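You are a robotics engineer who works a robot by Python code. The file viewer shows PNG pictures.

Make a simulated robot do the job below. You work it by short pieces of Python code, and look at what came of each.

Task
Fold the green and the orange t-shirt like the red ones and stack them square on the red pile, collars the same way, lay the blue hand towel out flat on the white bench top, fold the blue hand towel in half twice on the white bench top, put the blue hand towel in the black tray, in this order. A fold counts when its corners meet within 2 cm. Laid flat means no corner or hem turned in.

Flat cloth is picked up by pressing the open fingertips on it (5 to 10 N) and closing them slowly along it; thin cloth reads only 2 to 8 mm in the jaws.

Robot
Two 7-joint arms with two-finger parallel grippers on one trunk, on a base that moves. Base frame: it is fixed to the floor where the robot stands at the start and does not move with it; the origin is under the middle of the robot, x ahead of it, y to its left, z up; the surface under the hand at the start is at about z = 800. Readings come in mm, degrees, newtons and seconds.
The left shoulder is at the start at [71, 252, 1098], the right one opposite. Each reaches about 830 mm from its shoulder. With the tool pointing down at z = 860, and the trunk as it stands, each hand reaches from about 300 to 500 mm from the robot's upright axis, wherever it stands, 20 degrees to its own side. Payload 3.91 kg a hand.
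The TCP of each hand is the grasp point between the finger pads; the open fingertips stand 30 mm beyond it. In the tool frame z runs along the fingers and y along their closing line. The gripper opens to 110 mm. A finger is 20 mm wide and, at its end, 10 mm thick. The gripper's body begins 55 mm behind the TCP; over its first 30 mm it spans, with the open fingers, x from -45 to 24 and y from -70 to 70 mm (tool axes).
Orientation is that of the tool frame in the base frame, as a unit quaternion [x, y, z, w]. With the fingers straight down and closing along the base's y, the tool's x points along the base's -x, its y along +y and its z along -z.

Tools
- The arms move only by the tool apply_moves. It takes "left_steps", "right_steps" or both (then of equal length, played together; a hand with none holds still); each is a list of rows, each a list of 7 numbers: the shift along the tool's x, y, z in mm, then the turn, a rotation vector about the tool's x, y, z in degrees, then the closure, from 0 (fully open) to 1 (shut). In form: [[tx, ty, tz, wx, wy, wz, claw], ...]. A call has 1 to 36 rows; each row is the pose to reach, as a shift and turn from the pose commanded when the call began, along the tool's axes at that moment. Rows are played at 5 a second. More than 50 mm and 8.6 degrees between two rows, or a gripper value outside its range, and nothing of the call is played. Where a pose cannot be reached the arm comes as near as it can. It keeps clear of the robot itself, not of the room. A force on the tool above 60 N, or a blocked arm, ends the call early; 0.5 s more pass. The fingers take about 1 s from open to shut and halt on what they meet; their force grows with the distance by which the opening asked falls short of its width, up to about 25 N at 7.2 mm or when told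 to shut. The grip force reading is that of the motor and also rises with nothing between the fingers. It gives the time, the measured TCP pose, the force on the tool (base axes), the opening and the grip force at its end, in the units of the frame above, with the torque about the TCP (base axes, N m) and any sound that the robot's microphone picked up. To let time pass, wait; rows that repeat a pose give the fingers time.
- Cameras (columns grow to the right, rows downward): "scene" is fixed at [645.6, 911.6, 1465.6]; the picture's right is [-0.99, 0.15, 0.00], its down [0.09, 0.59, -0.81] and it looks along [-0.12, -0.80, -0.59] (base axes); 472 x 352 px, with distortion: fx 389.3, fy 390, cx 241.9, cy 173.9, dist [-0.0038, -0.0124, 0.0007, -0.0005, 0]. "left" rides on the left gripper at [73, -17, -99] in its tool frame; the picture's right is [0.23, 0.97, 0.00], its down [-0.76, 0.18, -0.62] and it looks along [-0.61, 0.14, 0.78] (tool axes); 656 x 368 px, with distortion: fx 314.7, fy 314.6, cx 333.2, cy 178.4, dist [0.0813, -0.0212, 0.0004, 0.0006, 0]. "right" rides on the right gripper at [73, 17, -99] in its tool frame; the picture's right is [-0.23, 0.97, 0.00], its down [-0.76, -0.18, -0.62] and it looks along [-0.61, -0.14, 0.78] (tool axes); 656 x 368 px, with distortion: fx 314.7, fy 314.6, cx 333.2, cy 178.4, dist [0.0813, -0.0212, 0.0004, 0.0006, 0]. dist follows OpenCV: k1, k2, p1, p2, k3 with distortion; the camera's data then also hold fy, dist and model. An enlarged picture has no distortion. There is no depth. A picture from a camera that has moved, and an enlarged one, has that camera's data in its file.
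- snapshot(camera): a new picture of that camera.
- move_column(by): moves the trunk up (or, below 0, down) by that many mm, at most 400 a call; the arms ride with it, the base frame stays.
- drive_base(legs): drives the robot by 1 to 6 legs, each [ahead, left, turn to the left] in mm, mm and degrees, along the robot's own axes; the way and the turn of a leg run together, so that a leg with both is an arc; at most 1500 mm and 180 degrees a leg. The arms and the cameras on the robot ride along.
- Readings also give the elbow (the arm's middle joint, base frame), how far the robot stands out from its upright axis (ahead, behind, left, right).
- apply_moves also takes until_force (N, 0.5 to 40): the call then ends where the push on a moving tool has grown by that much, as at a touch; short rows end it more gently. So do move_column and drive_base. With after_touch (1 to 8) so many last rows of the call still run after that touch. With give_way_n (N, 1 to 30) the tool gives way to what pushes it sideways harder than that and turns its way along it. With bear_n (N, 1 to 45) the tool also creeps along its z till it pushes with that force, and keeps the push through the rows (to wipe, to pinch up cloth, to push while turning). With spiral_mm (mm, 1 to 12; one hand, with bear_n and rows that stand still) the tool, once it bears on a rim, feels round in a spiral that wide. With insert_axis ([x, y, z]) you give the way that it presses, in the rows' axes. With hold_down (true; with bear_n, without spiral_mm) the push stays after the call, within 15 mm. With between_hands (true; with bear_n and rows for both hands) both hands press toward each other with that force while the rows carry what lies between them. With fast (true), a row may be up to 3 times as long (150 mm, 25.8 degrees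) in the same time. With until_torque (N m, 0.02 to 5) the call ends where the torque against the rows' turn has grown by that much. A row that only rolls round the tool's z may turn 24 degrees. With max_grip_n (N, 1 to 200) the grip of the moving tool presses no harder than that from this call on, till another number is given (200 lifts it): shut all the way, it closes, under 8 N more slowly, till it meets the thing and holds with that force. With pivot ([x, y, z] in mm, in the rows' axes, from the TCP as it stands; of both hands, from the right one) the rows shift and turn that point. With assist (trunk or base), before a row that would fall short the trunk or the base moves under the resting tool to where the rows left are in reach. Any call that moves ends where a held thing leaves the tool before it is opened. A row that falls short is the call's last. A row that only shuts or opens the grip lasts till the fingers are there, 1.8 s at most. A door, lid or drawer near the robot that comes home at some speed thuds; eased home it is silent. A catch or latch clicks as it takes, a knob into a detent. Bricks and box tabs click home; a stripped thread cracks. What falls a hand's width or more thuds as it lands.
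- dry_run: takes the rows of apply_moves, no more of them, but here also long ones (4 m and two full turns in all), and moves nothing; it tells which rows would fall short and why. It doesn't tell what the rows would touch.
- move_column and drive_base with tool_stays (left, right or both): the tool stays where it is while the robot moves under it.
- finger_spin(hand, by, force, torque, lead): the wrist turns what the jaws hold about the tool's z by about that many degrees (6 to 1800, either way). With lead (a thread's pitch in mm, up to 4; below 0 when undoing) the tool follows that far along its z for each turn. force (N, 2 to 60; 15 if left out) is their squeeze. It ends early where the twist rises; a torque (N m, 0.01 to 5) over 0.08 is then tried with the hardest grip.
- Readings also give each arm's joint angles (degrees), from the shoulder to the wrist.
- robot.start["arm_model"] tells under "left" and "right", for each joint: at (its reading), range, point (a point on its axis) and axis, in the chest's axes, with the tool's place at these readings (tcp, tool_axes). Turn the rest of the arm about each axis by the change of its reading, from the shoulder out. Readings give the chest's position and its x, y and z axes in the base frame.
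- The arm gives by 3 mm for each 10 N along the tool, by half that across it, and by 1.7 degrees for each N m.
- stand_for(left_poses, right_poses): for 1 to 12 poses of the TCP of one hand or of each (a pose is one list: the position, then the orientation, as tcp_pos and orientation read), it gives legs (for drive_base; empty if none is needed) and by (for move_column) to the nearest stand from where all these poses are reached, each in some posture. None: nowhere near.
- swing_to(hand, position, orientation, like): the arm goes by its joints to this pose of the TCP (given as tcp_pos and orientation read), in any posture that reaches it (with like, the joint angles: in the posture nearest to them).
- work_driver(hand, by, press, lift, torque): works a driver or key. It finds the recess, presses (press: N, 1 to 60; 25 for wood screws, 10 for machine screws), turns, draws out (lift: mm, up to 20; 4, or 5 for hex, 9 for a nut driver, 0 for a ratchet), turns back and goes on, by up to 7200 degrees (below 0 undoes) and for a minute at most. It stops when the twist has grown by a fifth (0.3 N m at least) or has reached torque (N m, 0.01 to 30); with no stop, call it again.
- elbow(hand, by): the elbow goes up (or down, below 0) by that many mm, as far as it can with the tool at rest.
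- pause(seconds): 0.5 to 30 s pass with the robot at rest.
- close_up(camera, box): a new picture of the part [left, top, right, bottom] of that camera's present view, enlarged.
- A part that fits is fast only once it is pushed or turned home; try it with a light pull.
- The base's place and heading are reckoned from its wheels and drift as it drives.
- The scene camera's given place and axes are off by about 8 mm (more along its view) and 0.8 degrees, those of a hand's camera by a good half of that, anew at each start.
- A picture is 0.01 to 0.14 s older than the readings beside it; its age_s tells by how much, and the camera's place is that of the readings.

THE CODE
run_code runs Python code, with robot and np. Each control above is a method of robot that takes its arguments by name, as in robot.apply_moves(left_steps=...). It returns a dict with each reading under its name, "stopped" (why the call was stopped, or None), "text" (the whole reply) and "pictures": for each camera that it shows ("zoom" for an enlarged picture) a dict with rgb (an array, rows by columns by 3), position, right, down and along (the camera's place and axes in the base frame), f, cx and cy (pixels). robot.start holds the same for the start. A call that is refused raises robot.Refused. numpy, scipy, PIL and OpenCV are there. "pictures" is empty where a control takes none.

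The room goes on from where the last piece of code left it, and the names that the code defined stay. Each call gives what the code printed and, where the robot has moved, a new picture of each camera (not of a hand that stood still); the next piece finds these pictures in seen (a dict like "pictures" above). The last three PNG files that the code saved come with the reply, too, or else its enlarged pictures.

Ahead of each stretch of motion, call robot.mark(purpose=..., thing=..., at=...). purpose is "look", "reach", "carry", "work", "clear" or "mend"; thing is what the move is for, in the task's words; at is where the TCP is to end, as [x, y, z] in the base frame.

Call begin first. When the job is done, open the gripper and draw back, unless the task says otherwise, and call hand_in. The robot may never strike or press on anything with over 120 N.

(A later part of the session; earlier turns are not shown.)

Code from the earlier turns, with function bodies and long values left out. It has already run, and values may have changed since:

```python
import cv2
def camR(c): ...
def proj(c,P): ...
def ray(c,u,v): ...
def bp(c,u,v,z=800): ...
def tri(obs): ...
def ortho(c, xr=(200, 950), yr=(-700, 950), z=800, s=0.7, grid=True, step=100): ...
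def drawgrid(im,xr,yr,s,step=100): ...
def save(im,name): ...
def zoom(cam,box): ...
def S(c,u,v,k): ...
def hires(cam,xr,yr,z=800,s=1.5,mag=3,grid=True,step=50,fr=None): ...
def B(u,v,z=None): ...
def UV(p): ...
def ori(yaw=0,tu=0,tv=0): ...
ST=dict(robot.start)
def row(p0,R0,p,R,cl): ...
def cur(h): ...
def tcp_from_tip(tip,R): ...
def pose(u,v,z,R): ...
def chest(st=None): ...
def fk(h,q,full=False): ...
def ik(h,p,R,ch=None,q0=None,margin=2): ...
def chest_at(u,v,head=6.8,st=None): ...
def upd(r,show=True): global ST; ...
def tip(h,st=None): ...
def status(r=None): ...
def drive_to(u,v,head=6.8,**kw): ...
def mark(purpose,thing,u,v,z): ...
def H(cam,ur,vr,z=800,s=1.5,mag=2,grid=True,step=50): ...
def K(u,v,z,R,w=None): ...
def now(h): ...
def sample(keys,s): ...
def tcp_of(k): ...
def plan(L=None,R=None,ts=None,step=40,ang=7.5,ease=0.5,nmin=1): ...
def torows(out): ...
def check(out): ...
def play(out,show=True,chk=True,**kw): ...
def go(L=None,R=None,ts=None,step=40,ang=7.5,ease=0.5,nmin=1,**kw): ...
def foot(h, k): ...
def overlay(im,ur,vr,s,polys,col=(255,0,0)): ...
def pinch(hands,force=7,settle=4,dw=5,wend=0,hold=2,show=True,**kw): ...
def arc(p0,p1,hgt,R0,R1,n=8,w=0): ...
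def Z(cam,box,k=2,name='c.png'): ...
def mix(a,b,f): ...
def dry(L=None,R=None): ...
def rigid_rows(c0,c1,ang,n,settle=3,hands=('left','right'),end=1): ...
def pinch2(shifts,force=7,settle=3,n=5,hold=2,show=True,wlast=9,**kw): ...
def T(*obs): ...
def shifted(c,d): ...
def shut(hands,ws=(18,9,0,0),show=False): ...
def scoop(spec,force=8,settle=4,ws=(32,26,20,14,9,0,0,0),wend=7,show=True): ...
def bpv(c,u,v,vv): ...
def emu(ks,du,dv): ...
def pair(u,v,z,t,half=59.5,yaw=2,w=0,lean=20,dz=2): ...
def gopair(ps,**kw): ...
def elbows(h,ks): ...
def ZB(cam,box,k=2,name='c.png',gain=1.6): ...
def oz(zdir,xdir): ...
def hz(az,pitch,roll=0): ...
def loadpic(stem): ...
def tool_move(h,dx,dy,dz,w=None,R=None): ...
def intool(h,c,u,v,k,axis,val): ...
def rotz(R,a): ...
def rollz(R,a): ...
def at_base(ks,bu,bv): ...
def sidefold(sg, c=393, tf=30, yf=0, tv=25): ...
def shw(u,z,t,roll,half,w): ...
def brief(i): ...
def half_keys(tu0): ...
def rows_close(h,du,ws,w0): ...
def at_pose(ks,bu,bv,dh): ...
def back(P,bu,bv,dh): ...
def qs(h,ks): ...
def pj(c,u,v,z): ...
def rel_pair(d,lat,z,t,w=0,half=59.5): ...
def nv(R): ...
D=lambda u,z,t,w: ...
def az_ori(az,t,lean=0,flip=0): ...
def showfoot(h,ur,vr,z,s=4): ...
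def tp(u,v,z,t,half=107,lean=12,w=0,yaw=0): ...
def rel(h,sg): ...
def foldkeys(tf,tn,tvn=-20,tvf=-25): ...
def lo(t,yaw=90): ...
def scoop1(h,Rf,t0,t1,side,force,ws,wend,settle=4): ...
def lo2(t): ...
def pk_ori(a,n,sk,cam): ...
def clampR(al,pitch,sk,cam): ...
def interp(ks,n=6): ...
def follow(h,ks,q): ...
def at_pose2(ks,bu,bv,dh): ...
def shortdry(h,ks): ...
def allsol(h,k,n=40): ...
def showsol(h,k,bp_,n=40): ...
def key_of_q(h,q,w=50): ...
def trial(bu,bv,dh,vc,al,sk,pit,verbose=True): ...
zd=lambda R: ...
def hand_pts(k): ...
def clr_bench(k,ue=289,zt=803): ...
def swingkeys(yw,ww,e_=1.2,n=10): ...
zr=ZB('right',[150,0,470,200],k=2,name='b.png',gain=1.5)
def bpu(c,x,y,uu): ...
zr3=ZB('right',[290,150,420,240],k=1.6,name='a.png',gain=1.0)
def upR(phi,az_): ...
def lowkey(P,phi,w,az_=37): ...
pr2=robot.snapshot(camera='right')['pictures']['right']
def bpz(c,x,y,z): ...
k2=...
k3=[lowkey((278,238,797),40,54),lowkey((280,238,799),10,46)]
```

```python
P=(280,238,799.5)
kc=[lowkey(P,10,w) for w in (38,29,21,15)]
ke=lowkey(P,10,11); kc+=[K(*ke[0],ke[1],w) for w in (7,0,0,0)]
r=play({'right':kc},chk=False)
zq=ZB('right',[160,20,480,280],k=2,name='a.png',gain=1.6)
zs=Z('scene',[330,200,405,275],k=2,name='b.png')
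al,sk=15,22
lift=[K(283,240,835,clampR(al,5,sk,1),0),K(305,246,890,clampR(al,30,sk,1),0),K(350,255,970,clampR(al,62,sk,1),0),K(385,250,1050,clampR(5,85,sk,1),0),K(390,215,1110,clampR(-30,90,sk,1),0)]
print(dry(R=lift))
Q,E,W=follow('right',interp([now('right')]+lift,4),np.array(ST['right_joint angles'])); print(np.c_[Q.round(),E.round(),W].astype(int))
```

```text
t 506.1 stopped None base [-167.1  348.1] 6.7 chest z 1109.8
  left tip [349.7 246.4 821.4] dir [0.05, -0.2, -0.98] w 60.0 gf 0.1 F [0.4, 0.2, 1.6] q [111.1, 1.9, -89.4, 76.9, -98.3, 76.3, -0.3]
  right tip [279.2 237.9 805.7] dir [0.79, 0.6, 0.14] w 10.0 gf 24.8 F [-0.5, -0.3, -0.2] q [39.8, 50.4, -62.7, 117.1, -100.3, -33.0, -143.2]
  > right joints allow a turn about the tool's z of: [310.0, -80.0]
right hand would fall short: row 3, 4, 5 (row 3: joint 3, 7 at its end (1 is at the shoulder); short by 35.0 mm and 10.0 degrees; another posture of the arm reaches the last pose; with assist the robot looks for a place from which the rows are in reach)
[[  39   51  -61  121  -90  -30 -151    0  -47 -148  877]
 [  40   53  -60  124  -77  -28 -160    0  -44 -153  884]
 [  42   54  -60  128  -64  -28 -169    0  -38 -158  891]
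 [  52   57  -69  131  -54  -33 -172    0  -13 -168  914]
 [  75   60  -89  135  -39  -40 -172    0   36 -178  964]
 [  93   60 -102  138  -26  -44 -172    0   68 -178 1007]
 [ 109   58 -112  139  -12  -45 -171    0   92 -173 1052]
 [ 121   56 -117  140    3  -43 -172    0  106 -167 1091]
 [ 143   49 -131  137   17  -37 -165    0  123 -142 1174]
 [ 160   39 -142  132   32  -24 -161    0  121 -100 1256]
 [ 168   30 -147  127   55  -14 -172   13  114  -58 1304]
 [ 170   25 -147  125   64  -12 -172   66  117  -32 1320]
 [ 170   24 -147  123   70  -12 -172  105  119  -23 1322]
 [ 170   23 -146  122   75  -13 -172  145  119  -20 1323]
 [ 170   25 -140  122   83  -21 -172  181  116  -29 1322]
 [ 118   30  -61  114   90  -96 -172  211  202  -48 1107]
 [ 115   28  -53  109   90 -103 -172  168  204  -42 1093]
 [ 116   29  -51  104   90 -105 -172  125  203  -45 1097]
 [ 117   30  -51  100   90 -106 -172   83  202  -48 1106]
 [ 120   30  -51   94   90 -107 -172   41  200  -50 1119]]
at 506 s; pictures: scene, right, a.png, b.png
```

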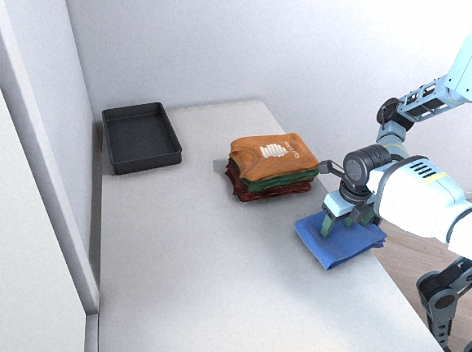

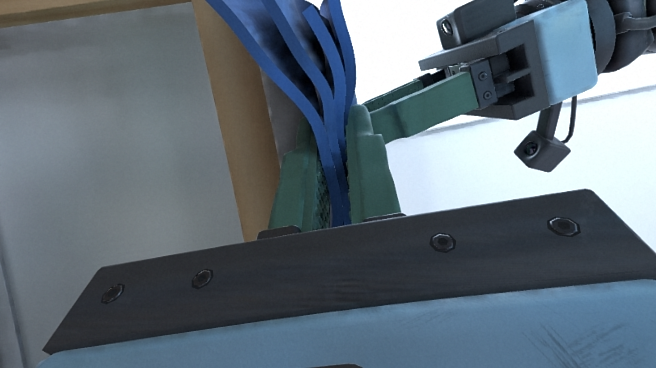

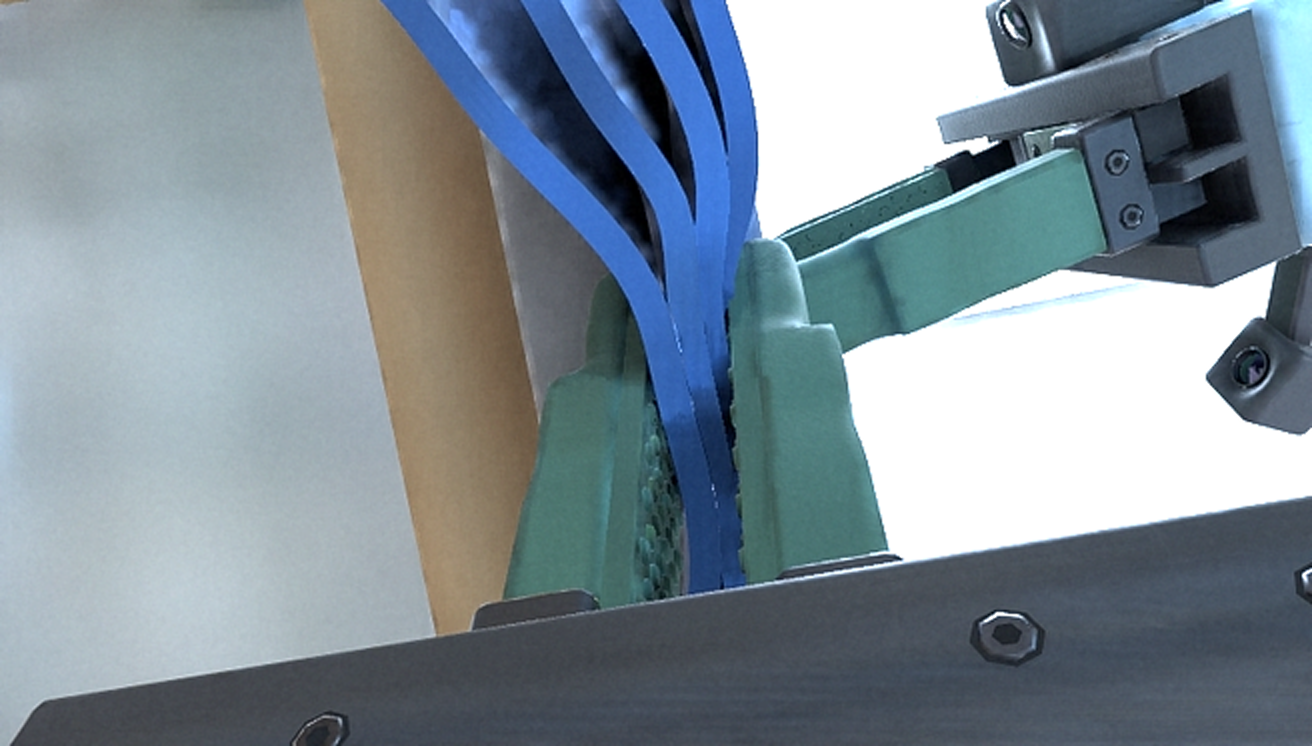

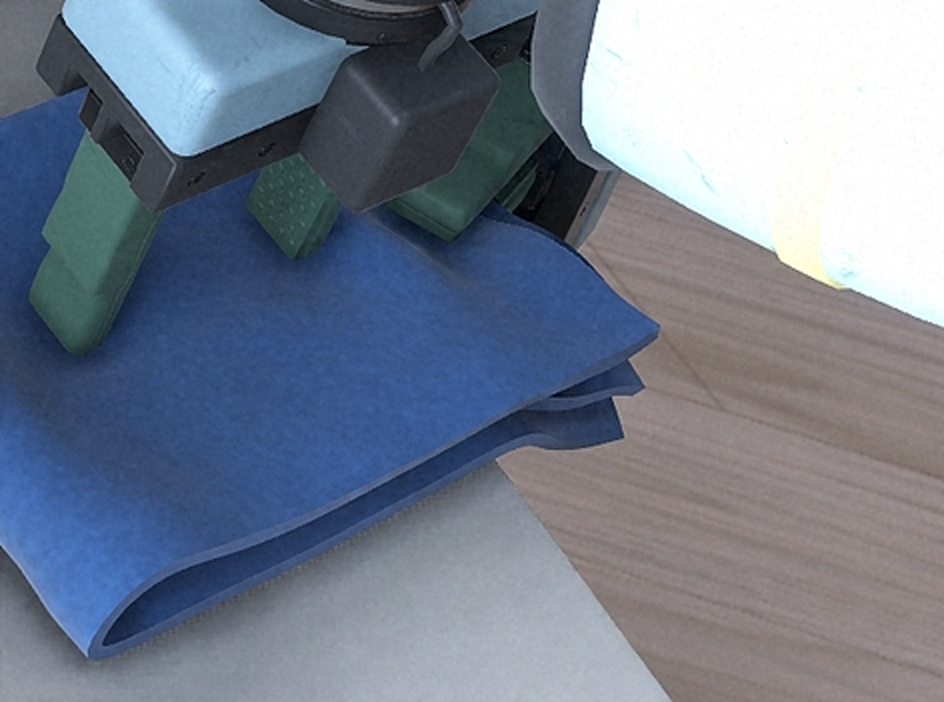

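```python
def liftkeys(dy,p1=2,fu=0):
    return [K(290+fu,244,835,clampR(al+dy*0.7,p1-3,sk,1),0),K(305+fu,250,862,clampR(al+dy,p1+12,sk,1),0),K(330+fu,256,915,clampR(al+dy,40,sk,1),0),K(365+fu,258,985,clampR(al+dy*0.4,68,sk,1),0),K(390,250,1055,clampR(0,87,sk,1),0),K(395,215,1110,clampR(-35,90,sk,1),0)]
for dy in (8,15,22,30):
    lk=liftkeys(dy)
    o=plan(R=lk,step=30,ang=6)
    print(dy,len(o['right']),check(o)[:200])
    Q,E,W=follow('right',o['right'],np.array(ST['right_joint angles'])); print(np.c_[Q.round(),E.round(),W].astype(int)[2::3])
```

```text
8 31 right hand would fall short: row 14, 15, 16, 17, 18, 19, 20, 21, 22, 23, 24, 25, 26, 27, 28, 29, 30, 31 (row 14: joint 3, 7 at its end (1 is at the shoulder); short by 4.0 mm and 1.0 degrees; another 
[[  45   54  -62  123  -82  -25 -151    0  -30 -159  895]
 [  65   60  -76  130  -43  -25 -172    0   17 -178  948]
 [ 111   59 -112  134  -14  -31 -171    0   90 -176 1059]
 [ 146   48 -134  131   21  -23 -172    0  123 -137 1187]
 [ 167   29 -147  124   53  -10 -172   41  124  -49 1301]
 [ 170   22 -147  122   71  -10 -172  139  121  -13 1325]
 [ 134   36  -84  116   90  -75 -172  198  178  -73 1173]
 [ 116   28  -53  104   90 -103 -172  136  206  -39 1099]
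 [ 119   29  -53   98   90 -104 -172   75  202  -46 1114]
 [ 121   30  -54   93   90 -104 -172   30  199  -51 1126]]
15 32 right hand would fall short: row 15, 16, 17, 18, 19, 20, 21, 22, 23, 24, 25, 26, 27, 28, 29, 30, 31, 32 (row 15: joint 3, 7 at its end (1 is at the shoulder); short by 20.0 mm and 7.0 degrees; another
[[  46   55  -64  121  -92  -25 -142    0  -26 -161  899]
 [  62   60  -72  126  -65  -17 -153    0    7 -179  944]
 [ 102   62 -104  130  -22  -19 -172    0   70 -185 1037]
 [ 144   50 -135  129   11  -15 -171    0  117 -147 1173]
 [ 164   32 -147  124   43   -6 -172   35  127  -65 1284]
 [ 170   22 -147  123   65   -9 -172  131  121  -15 1325]
 [ 170   24 -141  121   84  -20 -172  190  117  -24 1323]
 [ 116   28  -54  106   90 -103 -172  160  206  -37 1095]
 [ 118   29  -53  100   90 -104 -172   95  203  -44 1109]
 [ 121   30  -54   94   90 -104 -172   44  200  -50 1122]]
22 34 right hand would fall short: row 16, 17, 18, 19, 20, 21, 22, 23, 24, 25, 26, 27, 28, 29, 30, 31, 32, 33, 34 (row 16: the arm would meet the other arm; short by 8.0 mm and 3.0 degrees; another posture 
[[  46   55  -65  120  -98  -26 -136    0  -26 -161  899]
 [  58   60  -70  121 -102  -16 -121    0    0 -177  935]
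 [  88   63  -92  124  -62   -7 -142    0   49 -188 1006]
 [ 137   54 -133  126  -23   -8 -150    0  110 -160 1143]
 [ 160   38 -147  121  -30    3 -114    0  124  -94 1258]
 [ 168   27 -147  111  -24   23  -96    0  120  -42 1310]
 [ 170   22 -144   99  -22   41  -80    0  121  -13 1325]
 [ 170   19 -142   88  -20   55  -66    0  124    4 1330]
 [ 170   22 -137   87  -27   59  -46    0  119  -12 1327]
 [ 170   26 -132   88  -36   61  -29    0  113  -31 1323]
 [ 170   29 -128   89  -41   63  -16    0  109  -43 1320]]
30 36 right hand would fall short: row 16, 17, 18, 19, 20, 21, 22, 23, 24, 25, 26, 27, 28, 29, 30, 31, 32, 33, 34, 35, 36 (row 16: joint 3, 5 at its end (1 is at the shoulder); short by 11.0 mm and 4.0 degr
[[  46   55  -66  118 -103  -26 -133    0  -26 -161  898]
 [  58   59  -72  118 -117  -20 -107    0    1 -176  933]
 [  81   63  -87  119 -134  -11  -76    0   39 -186  988]
 [ 122   59 -121  121 -142   -6  -45    0   95 -175 1093]
 [ 155   41 -147  118 -157  -10   -2    0  129 -109 1231]
 [ 161   30 -147  115 -164  -10   29   66  139  -56 1276]
 [ 166   21 -147  107 -164  -20   53  138  138   -6 1311]
 [ 169   17 -147   99 -164  -32   76  171  131   16 1328]
 [ 170   14 -147   90 -164  -45   95  193  129   30 1334]
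 [ 170   16 -147   88 -164  -44  107  205  128   21 1333]
 [ 170   17 -147   87 -164  -44  116  223  126   13 1331]
 [ 170   18 -147   87 -164  -43  122  240  125    6 1330]]
at 506 s; pictures: scene
```

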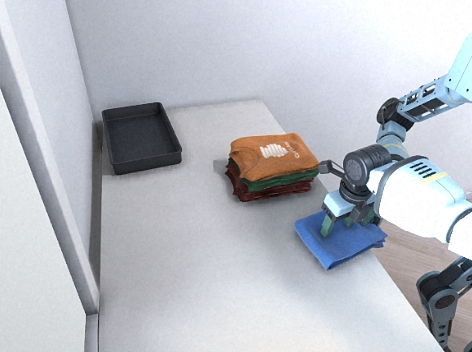

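```python
mark('carry','blue hand towel',390,225,1138)
r=upd(robot.elbow(hand='right',by=-70))
for dy in (0,10,18):
    lk=liftkeys(dy)
    o=plan(R=lk,step=30,ang=6)
    print(dy,len(o['right']),check(o)[:330])
    Q,E,W=follow('right',o['right'],np.array(ST['right_joint angles'])); print(np.c_[Q.round(),E.round(),W].astype(int)[2::3])
```

```text
t 507.7 stopped None base [-167.1  348.1] 6.7 chest z 1109.3
  left tip [349.6 246.6 821.6] dir [0.05, -0.2, -0.98] w 60.0 gf 0.1 F [0.6, 0.3, 1.3] q [111.1, 1.9, -89.3, 76.9, -98.3, 76.3, -0.3]
  right tip [278.8 238.1 804.6] dir [0.79, 0.6, 0.14] w 10.0 gf 25.1 F [-0.2, -0.1, 0.0] q [17.4, 34.9, -31.5, 117.2, -145.6, -11.7, -109.0]
0 30 right hand would fall short: row 14, 15, 16, 17, 18, 19, 20, 21, 22, 23, 24, 25, 26, 27, 28, 29, 30 (row 14: the arm would meet the other arm; short by 16.0 mm and 5.0 degrees; another posture of the arm reaches the last pose; with assist the robot looks for a place from which the rows are in reach)
[[  16   29  -23  126 -144    9 -107    0 -145  -54  804]
 [  20   24  -19  133 -151   34  -93    0 -122  -32  791]
 [  39   33  -27  137 -153   57  -68    0  -26  -74  820]
 [  70   42  -43  133 -134   71  -47    0   84 -112  914]
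 [  95   40  -53  119 -109   80  -42    0  152 -101 1001]
 [ 110   34  -58  101  -92   90  -38    0  189  -69 1065]
 [ 121   29  -63   86  -82   97  -31    0  203  -43 1117]
 [ 123   30  -61   87  -84   99  -16    0  200  -47 1130]
 [ 125   31  -60   88  -85  100   -4    0  196  -53 1139]
 [ 126   32  -60   89  -86  101    4    0  192  -59 1145]]
10 31 right hand would fall short: row 14, 15, 16, 17, 18, 19, 20, 21, 22, 23, 24, 25, 26, 27, 28, 29, 30, 31 (row 14: the arm would meet the other arm; short by 6.0 mm and 2.0 degrees; another posture of the arm reaches the last pose; with assist the robot looks for a place from which the rows are in reach)
[[  21   39  -31  123 -140    0 -104    0 -112 -102  830]
 [  27   40  -27  129 -139   20  -94    0  -86 -106  833]
 [  43   44  -31  133 -138   42  -75    0  -18 -123  860]
 [  71   48  -46  130 -124   58  -59    0   72 -138  935]
 [  98   45  -59  119 -105   71  -50    0  140 -122 1018]
 [ 113   38  -66  103  -89   82  -44    0  180  -86 1080]
 [ 123   32  -69   90  -80   91  -35    0  196  -58 1126]
 [ 128   32  -71   87  -77   92  -21    0  193  -56 1151]
 [ 130   33  -70   88  -79   94   -8    0  188  -62 1160]
 [ 131   34  -69   89  -81   95    1    0  183  -67 1167]]
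18 33 right hand would fall short: row 15, 16, 17, 18, 19, 20, 21, 22, 23, 24, 25, 26, 27, 28, 29, 30, 31, 32, 33 (row 15: the arm would meet the other arm; short by 3.0 mm and 1.0 degrees; another posture of the arm reaches the last pose; with assist the robot looks for a place from which the rows are in reach)
[[  24   43  -35  120 -140   -6 -103    0 -100 -116  841]
 [  36   51  -41  124 -133    2  -95    0  -53 -150  878]
 [  50   54  -44  128 -125   21  -86    0   -8 -163  908]
 [  71   54  -51  128 -117   43  -72    0   54 -160  949]
 [  97   51  -65  121 -103   57  -60    0  118 -145 1023]
 [ 114   42  -71  108  -88   73  -53    0  165 -107 1082]
 [ 124   36  -76   96  -79   81  -42    0  183  -78 1129]
 [ 132   32  -80   86  -71   87  -32    0  189  -58 1165]
 [ 134   33  -78   87  -74   88  -17    0  184  -63 1176]
 [ 135   35  -77   88  -75   89   -6    0  178  -69 1184]
 [ 137   36  -77   89  -76   90    3    0  173  -75 1190]]
at 508 s; pictures: scene
```

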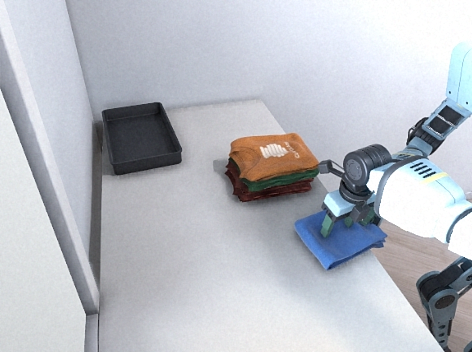

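```python
pl0,Rl0,_=now('left'); pr0,Rr0,_=now('right')
RL=lambda y,t: ori(y,0,t)
kl=[K(pl0[0],pl0[1]+8,858,Rl0,60),K(335,310,915,RL(98,-10),60),K(310,385,955,RL(85,-7),60),K(285,445,985,RL(72,-4),60),K(265,485,1003,RL(62,-1),60),K(255,500,1010,RL(58,0),60),K(255,500,1010,RL(58,0),60),K(255,500,1010,RL(58,0),60)]
kr=[K(*pr0,Rr0,0),K(284,240,818,clampR(al+2,-4,sk,1),0),K(296,245,850,clampR(al+4,10,sk,1),0),K(322,252,905,clampR(al+4,36,sk,1),0),K(362,258,975,clampR(al+2,66,sk,1),0),K(392,255,1040,clampR(5,85,sk,1),0),K(400,235,1085,clampR(-15,90,sk,1),0),K(402,212,1110,clampR(-40,90,sk,1),0)]
o=plan(L=kl,R=kr,ts=[0,1.0,2.4,3.8,5.6,7.7,9.4,10.7,12],step=28,ang=6,ease=0.4)
print(len(o['right']),check(o))
Q,E,W=follow('left',o['left'],np.array(ST['left_joint angles'])); print(np.c_[Q.round(),E.round(),W].astype(int)[3::4])
Q,E,W=follow('right',o['right'],np.array(ST['right_joint angles'])); print(np.c_[Q.round(),E.round(),W].astype(int)[3::4])
```

```text
36 every row is in reach
[[ 113    3  -86   79  -97   80    0    0  233  588 1063]
 [ 118   10  -84   86  -90   85   -5    0  234  627 1093]
 [ 125   22  -84   99  -83   90  -15    0  219  695 1129]
 [ 130   31  -85  107  -77   92  -27    0  197  743 1155]
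 [ 134   36  -86  112  -74   95  -36    0  178  770 1173]
 [ 137   39  -87  115  -72   96  -42    0  165  786 1183]
 [ 138   40  -88  116  -71   96  -45    0  161  790 1186]
 [ 138   40  -88  116  -71   96  -45    0  161  790 1186]
 [ 138   40  -88  116  -71   96  -45    0  161  790 1186]]
[[  17   35  -32  117 -146  -12 -109    0 -134  -82  818]
 [  18   35  -29  121 -142   -4 -107    0 -132  -85  820]
 [  20   31  -21  131 -143   25  -98    0 -122  -65  807]
 [  51   43  -34  136 -143   57  -60    0   15 -118  869]
 [  89   43  -52  123 -113   75  -46    0  132 -114  983]
 [ 112   35  -62  101  -90   87  -41    0  186  -75 1072]
 [ 123   30  -66   85  -80   95  -30    0  202  -45 1127]
 [ 126   31  -64   85  -82   98  -10    0  196  -52 1144]
 [ 129   33  -65   89  -85   98    8    0  188  -63 1158]]
at 508 s; pictures: scene
```

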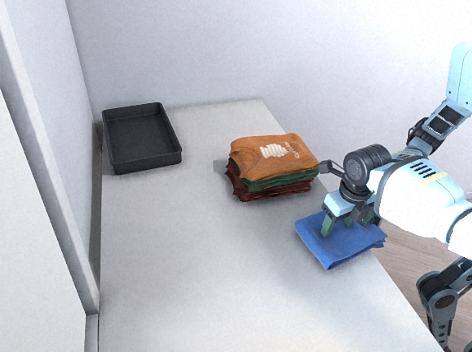

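```python
kl=[K(pl0[0],pl0[1]+8,858,Rl0,60),K(338,310,912,RL(98,-10),60),K(315,380,950,RL(88,-7),60),K(295,425,972,RL(78,-4),60),K(280,447,983,RL(72,-1),60),K(275,452,985,RL(70,0),60),K(275,452,985,RL(70,0),60),K(275,452,985,RL(70,0),60)]
o=plan(L=kl,R=kr,ts=[0,1.0,2.4,3.8,5.6,7.7,9.4,10.7,12],step=28,ang=6,ease=0.4)
mark('carry','blue hand towel',*(kr[-1][0]-30*zd(kr[-1][1])))
r=play(o)
zs=Z('scene',[230,20,440,250],k=2,name='a.png')
```

```text
t 515.3 stopped None base [-167.1  348.1] 6.7 chest z 1108.8
  left tip [274.8 451.1 984.6] dir [-0.01, 0.0, -1.0] w 60.0 gf 0.1 F [0.2, 0.1, -0.3] q [125.9, 30.5, -78.4, 110.0, -79.5, 101.9, -28.4]
  right tip [ 402.5  212.6 1110.3] dir [0.24, 0.28, -0.93] w 9.6 gf 25.0 F [-0.3, 0.1, -0.8] q [126.9, 32.0, -61.8, 88.5, -87.7, 100.4, 8.5]
  > left joints allow a turn about the tool's z of: [140.0, -200.0]
  > right joints allow a turn about the tool's z of: [160.0, -180.0]
at 515 s; pictures: scene, right, left, a.png
```

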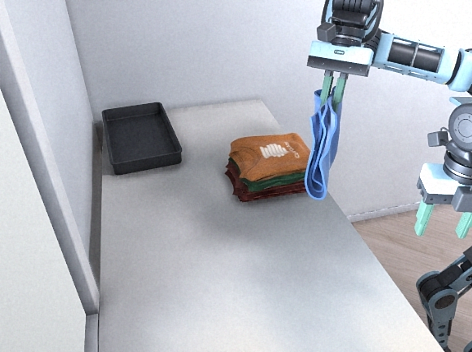

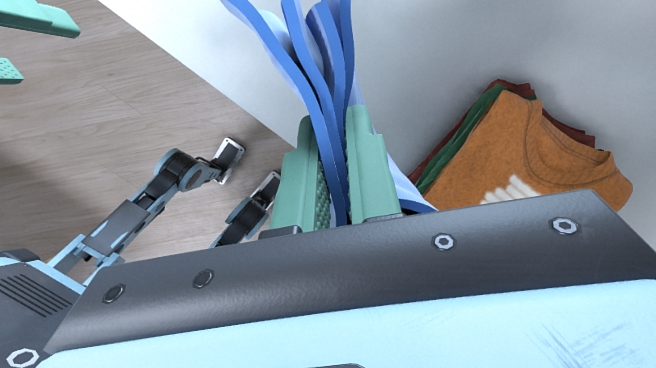

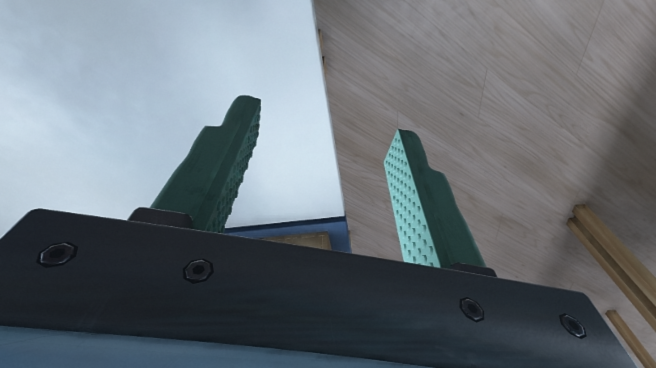

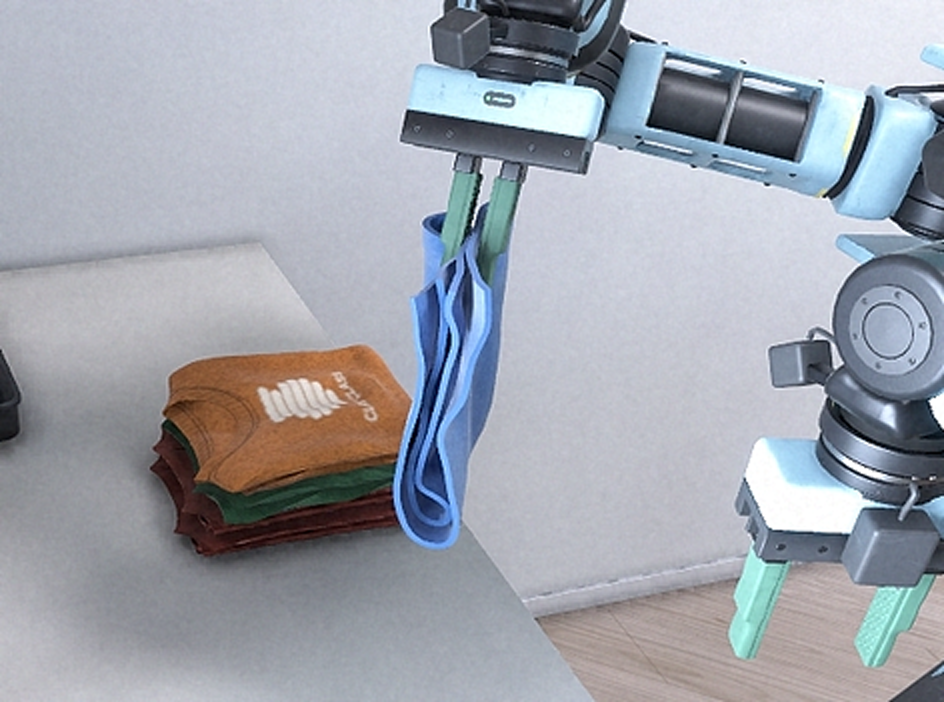

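```python
for vv in (250,260,270): print(vv,bpv(*S(zs,430,548,2),vv))
for vv in (255,265): print('corner L4',bpv(*S(zs,413,297,2),vv))
zs1=Z('scene',[285,75,365,210],k=2.4,name='a.png')
zt=ZB('scene',[90,90,200,185],k=2.4,name='b.png',gain=2.2)
```

```text
250 [425.2 250.  925.2]
260 [430.8 260.  934.5]
270 [436.4 270.  943.8]
corner L4 [ 463.6  255.  1132.1]
corner L4 [ 468.6  265.  1137.9]
at 516 s; pictures: a.png, b.png
```

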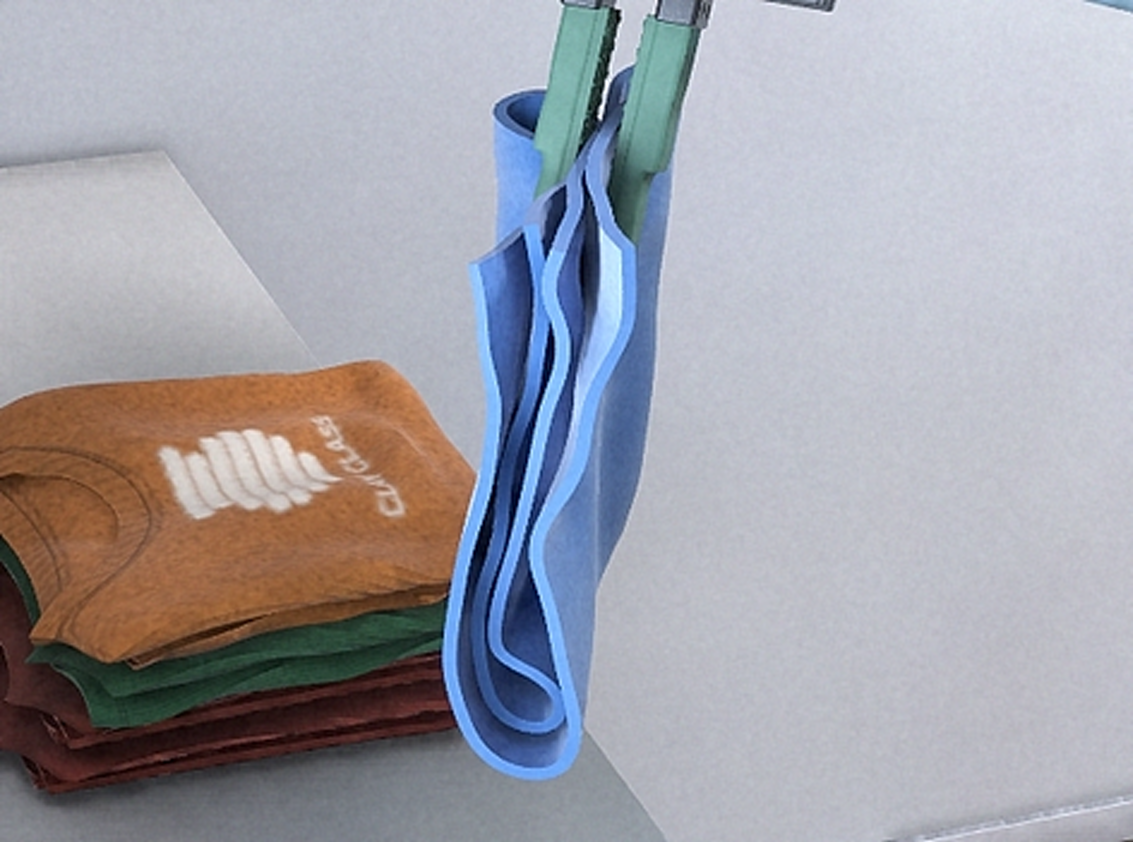

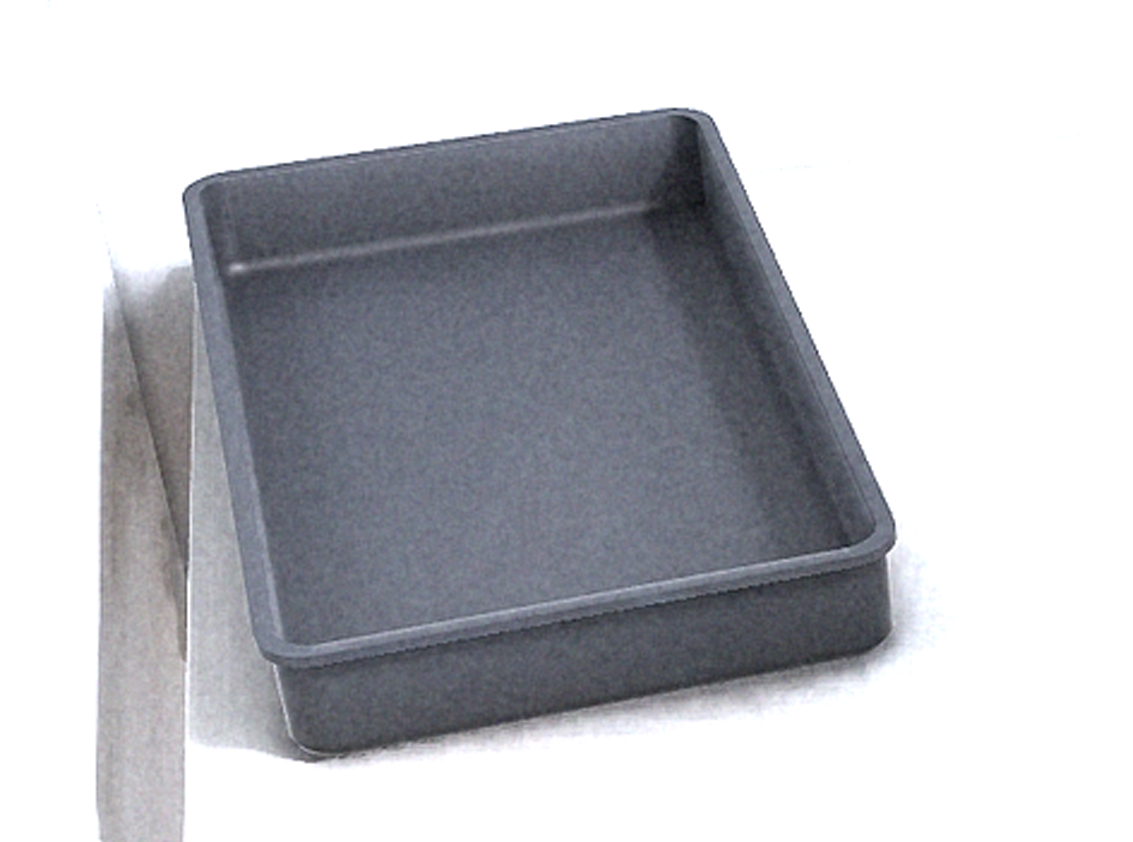

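```python
mark('carry','blue hand towel',662,-90,1138)
r=drive_to(100,50,6.8)
zs=Z('scene',[90,20,330,200],k=2.2,name='a.png')
```

```text
leg [ 267.3 -297.9    0.1]
t 518.8 stopped None base [99.5 55.7] 6.9 chest z 1108.7
  left tip [543.2 158.6 985.1] dir [-0.01, -0.0, -1.0] w 60.0 gf 0.0 F [0.8, 0.1, -0.2] q [125.9, 30.5, -78.4, 110.0, -79.4, 101.9, -28.4]
  right tip [ 672.4  -80.  1110.7] dir [0.24, 0.28, -0.93] w 9.6 gf 25.0 F [-0.8, -0.1, -0.6] q [126.9, 32.0, -61.8, 88.4, -87.6, 100.5, 8.4]
at 519 s; pictures: scene, right, left, a.png
```

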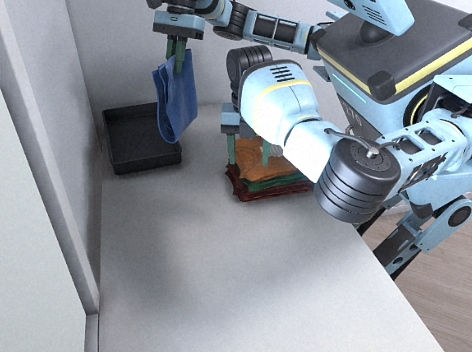

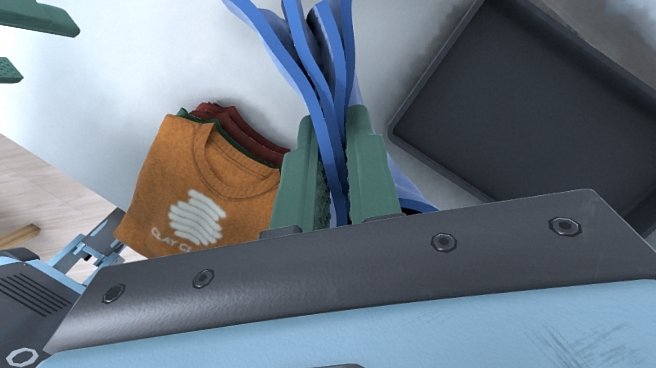

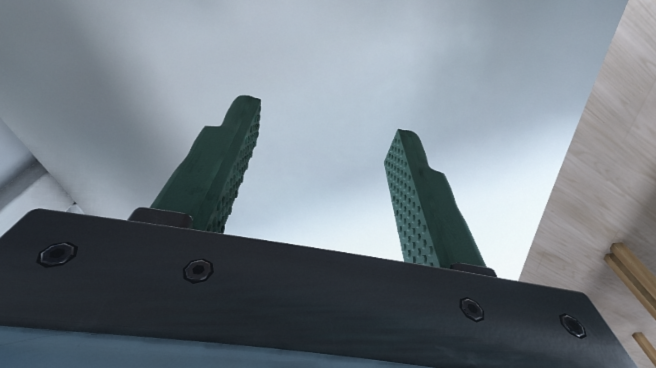

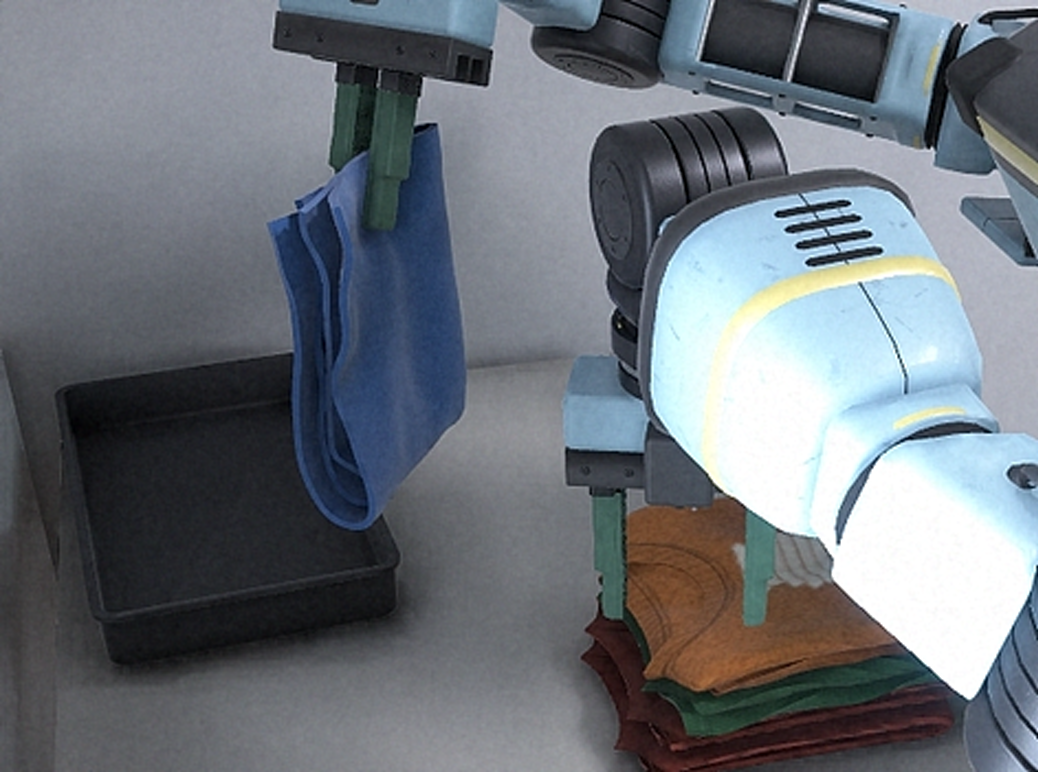

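```python
im=H('right',(620,920),(-480,-80),z=858,s=2.5,mag=3,step=25)
save(cv2.convertScaleAbs(im,alpha=1.7),'a.png')
im=H('scene',(620,920),(-480,-80),z=853,s=2.5,mag=4,step=25)
save(cv2.convertScaleAbs(im,alpha=1.7),'b.png')
zr=ZB('right',[370,0,656,250],k=2,name='c.png',gain=2.2)
print(UV(zr['position']))
```

```text
[ 699.2  -75.6 1257.2]
at 520 s; pictures: a.png, b.png, c.png
```

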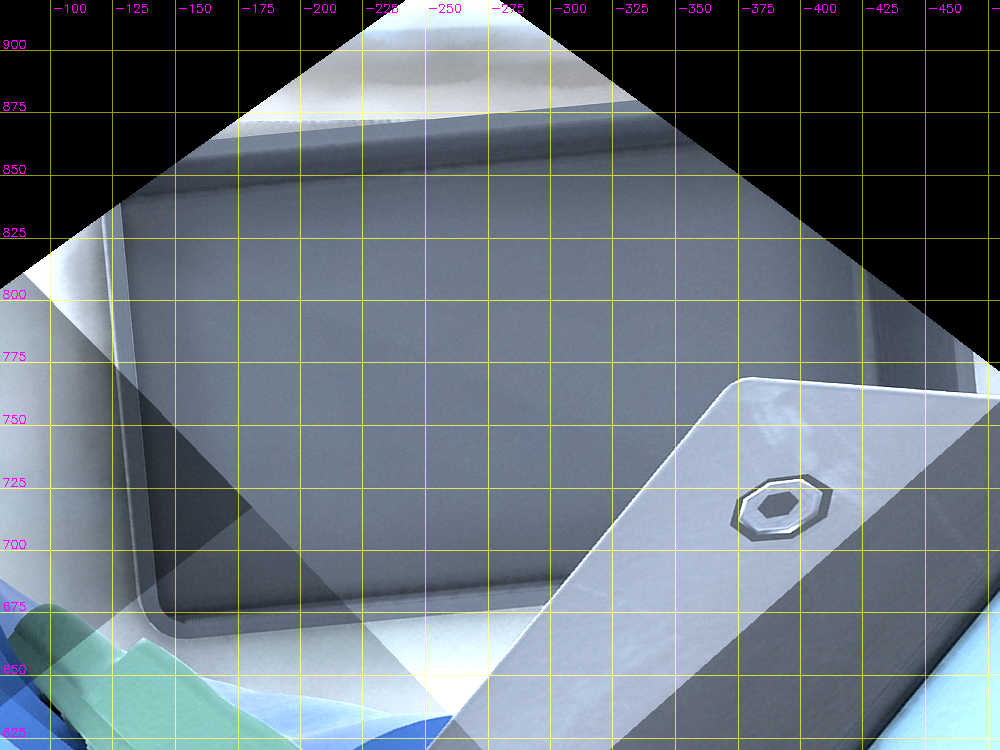

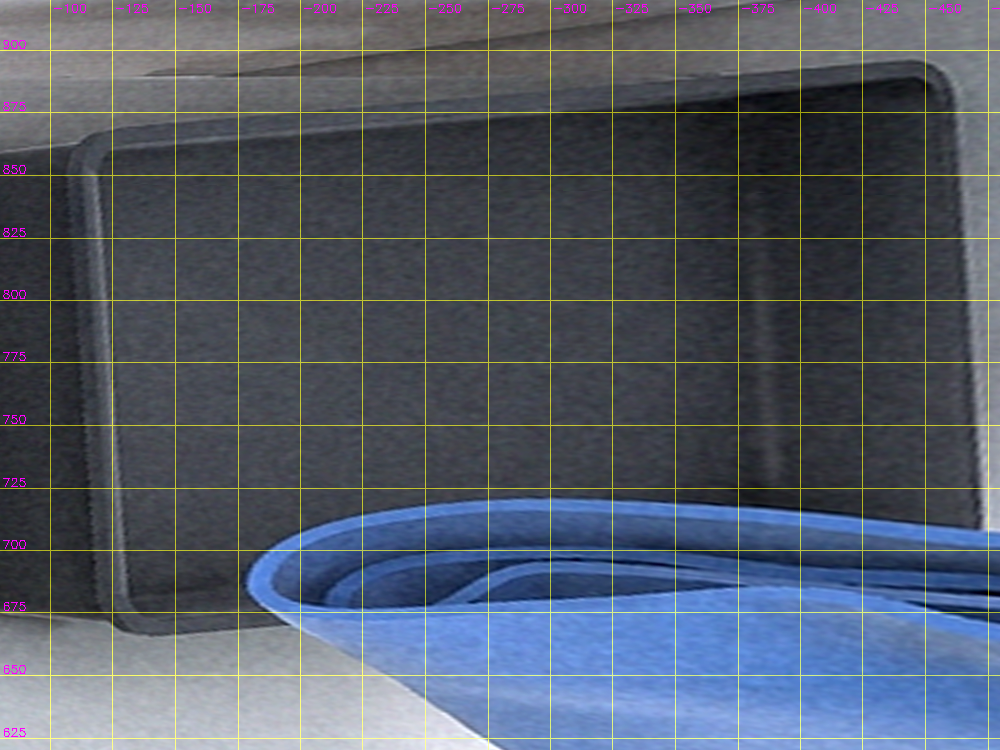

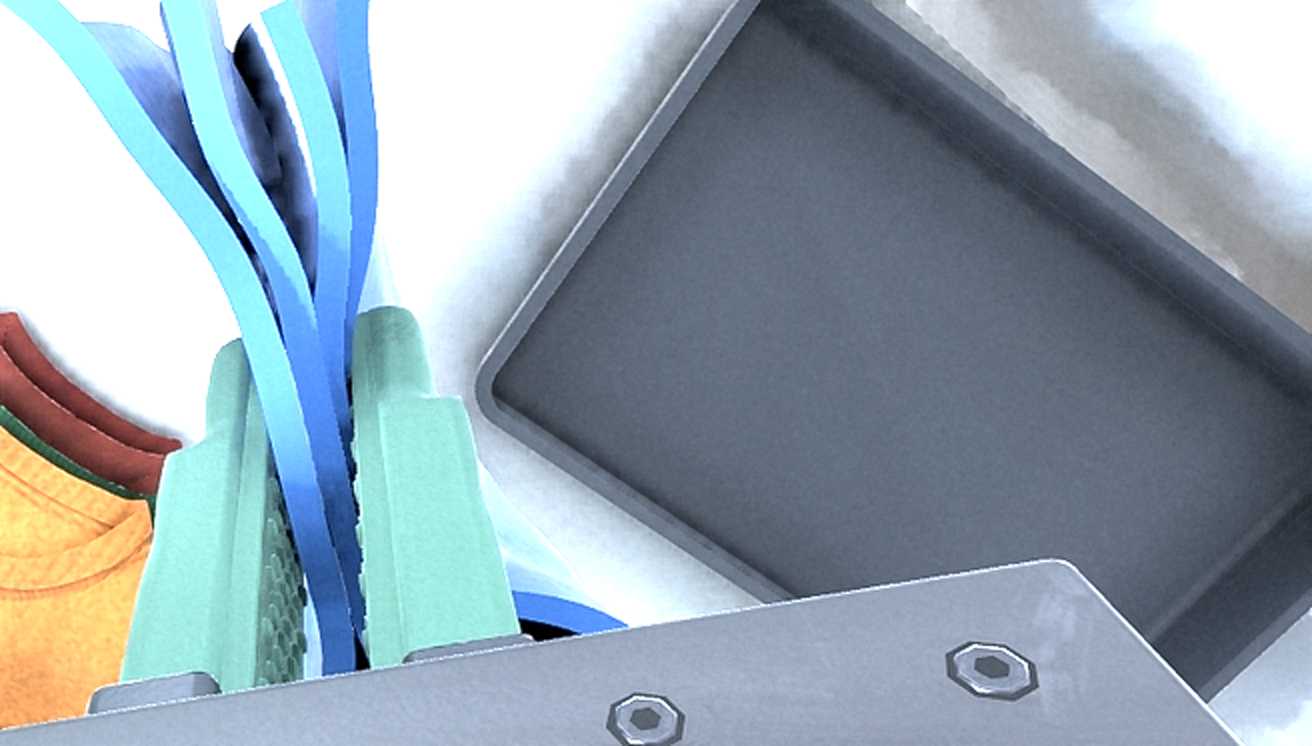

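```python
C=np.array([776.,-298.]); aT=np.radians(5.0); es=np.array([np.cos(aT),np.sin(aT)]); el=np.array([-np.sin(aT),np.cos(aT)])
def TK(s,l,z,p,w=0,sk_=22,yaw=-85): 
    q=C+s*es+l*el; return K(q[0],q[1],z,clampR(yaw,p,sk_,1),w)
hov=TK(10,118,1050,90)
lay=[TK(10,112,1000,90),TK(10,98,968,92),TK(10,60,932,98),TK(10,18,892,104),TK(10,-18,857,108),TK(10,-38,833,110)]
out_=[TK(10,-62,836,108,34),TK(10,-85,846,102,34),TK(10,-85,900,95,34)]
print(dry(R=[hov]+lay+out_))
Q,E,W=follow('right',interp([now('right'),hov]+lay+out_,2),np.array(ST['right_joint angles'])); print(np.c_[Q.round(),E.round(),W].astype(int)[1::2])
mark('carry','blue hand towel',*(lay[-1][0]-30*zd(lay[-1][1])))
r=go(R=[K(735,-135,1085,clampR(-68,90,sk,1),0),hov],step=22,ang=5,ease=0.8)
zs=ZB('scene',[80,20,230,190],k=2.4,name='a.png',gain=1.5)
```

```text
every row is in reach
[[ 126   34  -73   75 -103   94   35    0  462 -357 1141]
 [ 122   36  -75   79 -105   89   36    0  457 -370 1117]
 [ 118   39  -75   80 -105   85   35    0  449 -384 1099]
 [ 114   44  -74   78 -100   78   29    0  429 -410 1080]
 [ 109   48  -74   72  -93   71   20    0  413 -427 1063]
 [ 106   49  -74   65  -86   66   10    0  405 -432 1050]
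 [ 104   49  -74   59  -82   65    3    0  405 -430 1041]
 [ 105   49  -74   56  -82   66    0    0  406 -430 1045]
 [ 108   50  -78   56  -86   66    1    0  406 -432 1058]
 [ 113   50  -77   62  -95   73    7    0  406 -435 1078]]
t 522.8 stopped None base [99.8 55.5] 6.9 chest z 1108.9
  left tip [544.1 158.  985.1] dir [-0.01, -0.0, -1.0] w 60.0 gf 0.0 F [0.4, 0.0, -0.1] q [125.9, 30.5, -78.4, 110.0, -79.5, 101.9, -28.4]
  right tip [ 776.1 -179.9 1049.3] dir [0.37, 0.04, -0.93] w 9.6 gf 25.2 F [-0.6, -0.1, -0.5] q [124.3, 33.1, -69.2, 75.2, -105.4, 95.2, 34.0]
  > right joints allow a turn about the tool's z of: [140.0, -200.0]
at 523 s; pictures: scene, right, a.png
```

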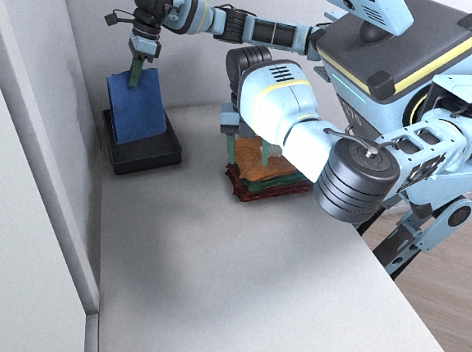

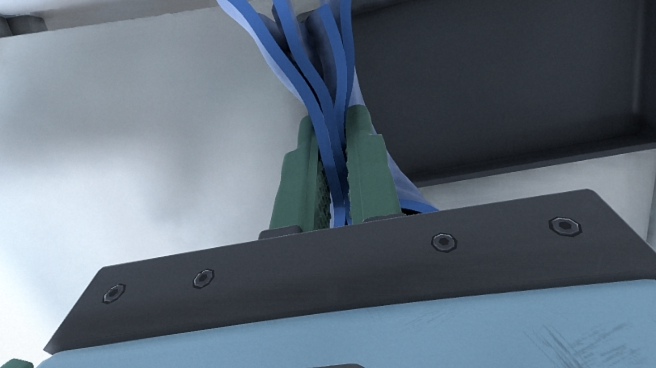

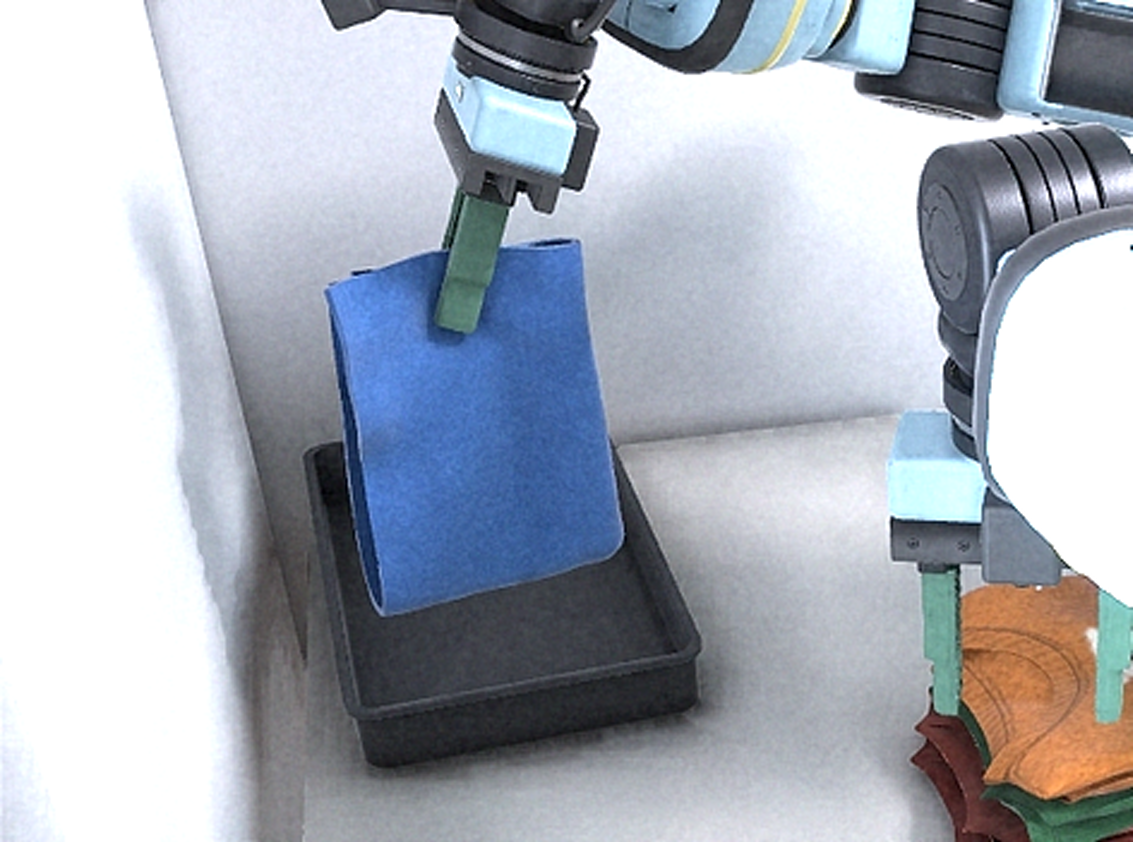

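```python
def bpl(c,x,y,l):
    r=UV(ray(c,x,y)); p=UV(c['position']); t=(l-(p[:2]-C)@el)/(r[:2]@el); q=p+t*r
    return np.array([(q[:2]-C)@es,l,q[2]]).round(1)
def toT(q): return np.array([(q[:2]-C)@es,(q[:2]-C)@el,q[2]]).round(1)
for nm,q,l in [('tip',(456,330),130),('bottom far',(384,613),122),('bottom near',(622,550),122),('top far',(327,290),135),('top near',(580,240),125),('mid near',(598,390),122)]:
    print(nm,bpl(*S(zs,*q,2.4),l))
for nm,q in [('rim far',(358,712)),('rim near',(695,648)),('far in',(345,600)),('near in',(655,575))]: print(nm,toT(UV(bp(*S(zs,*q,2.4),z=853))))
im=H('right',(620,920),(-480,-80),z=858,s=2.5,mag=3,step=25)
save(cv2.convertScaleAbs(im,alpha=1.7),'a.png')
```

```text
tip [   9.3  130.  1048.4]
bottom far [ 75.9 122.  882.8]
bottom near [-62.9 122.  896.5]
top far [  69.   135.  1081.1]
top near [ -62.   125.  1086.3]
mid near [-61.4 122.  998.9]
rim far [100.7 173.  853. ]
rim near [-90.6 173.5 853. ]
far in [ 96.8  47.2 853. ]
near in [-86.2  83.1 853. ]
at 523 s; pictures: a.png
```

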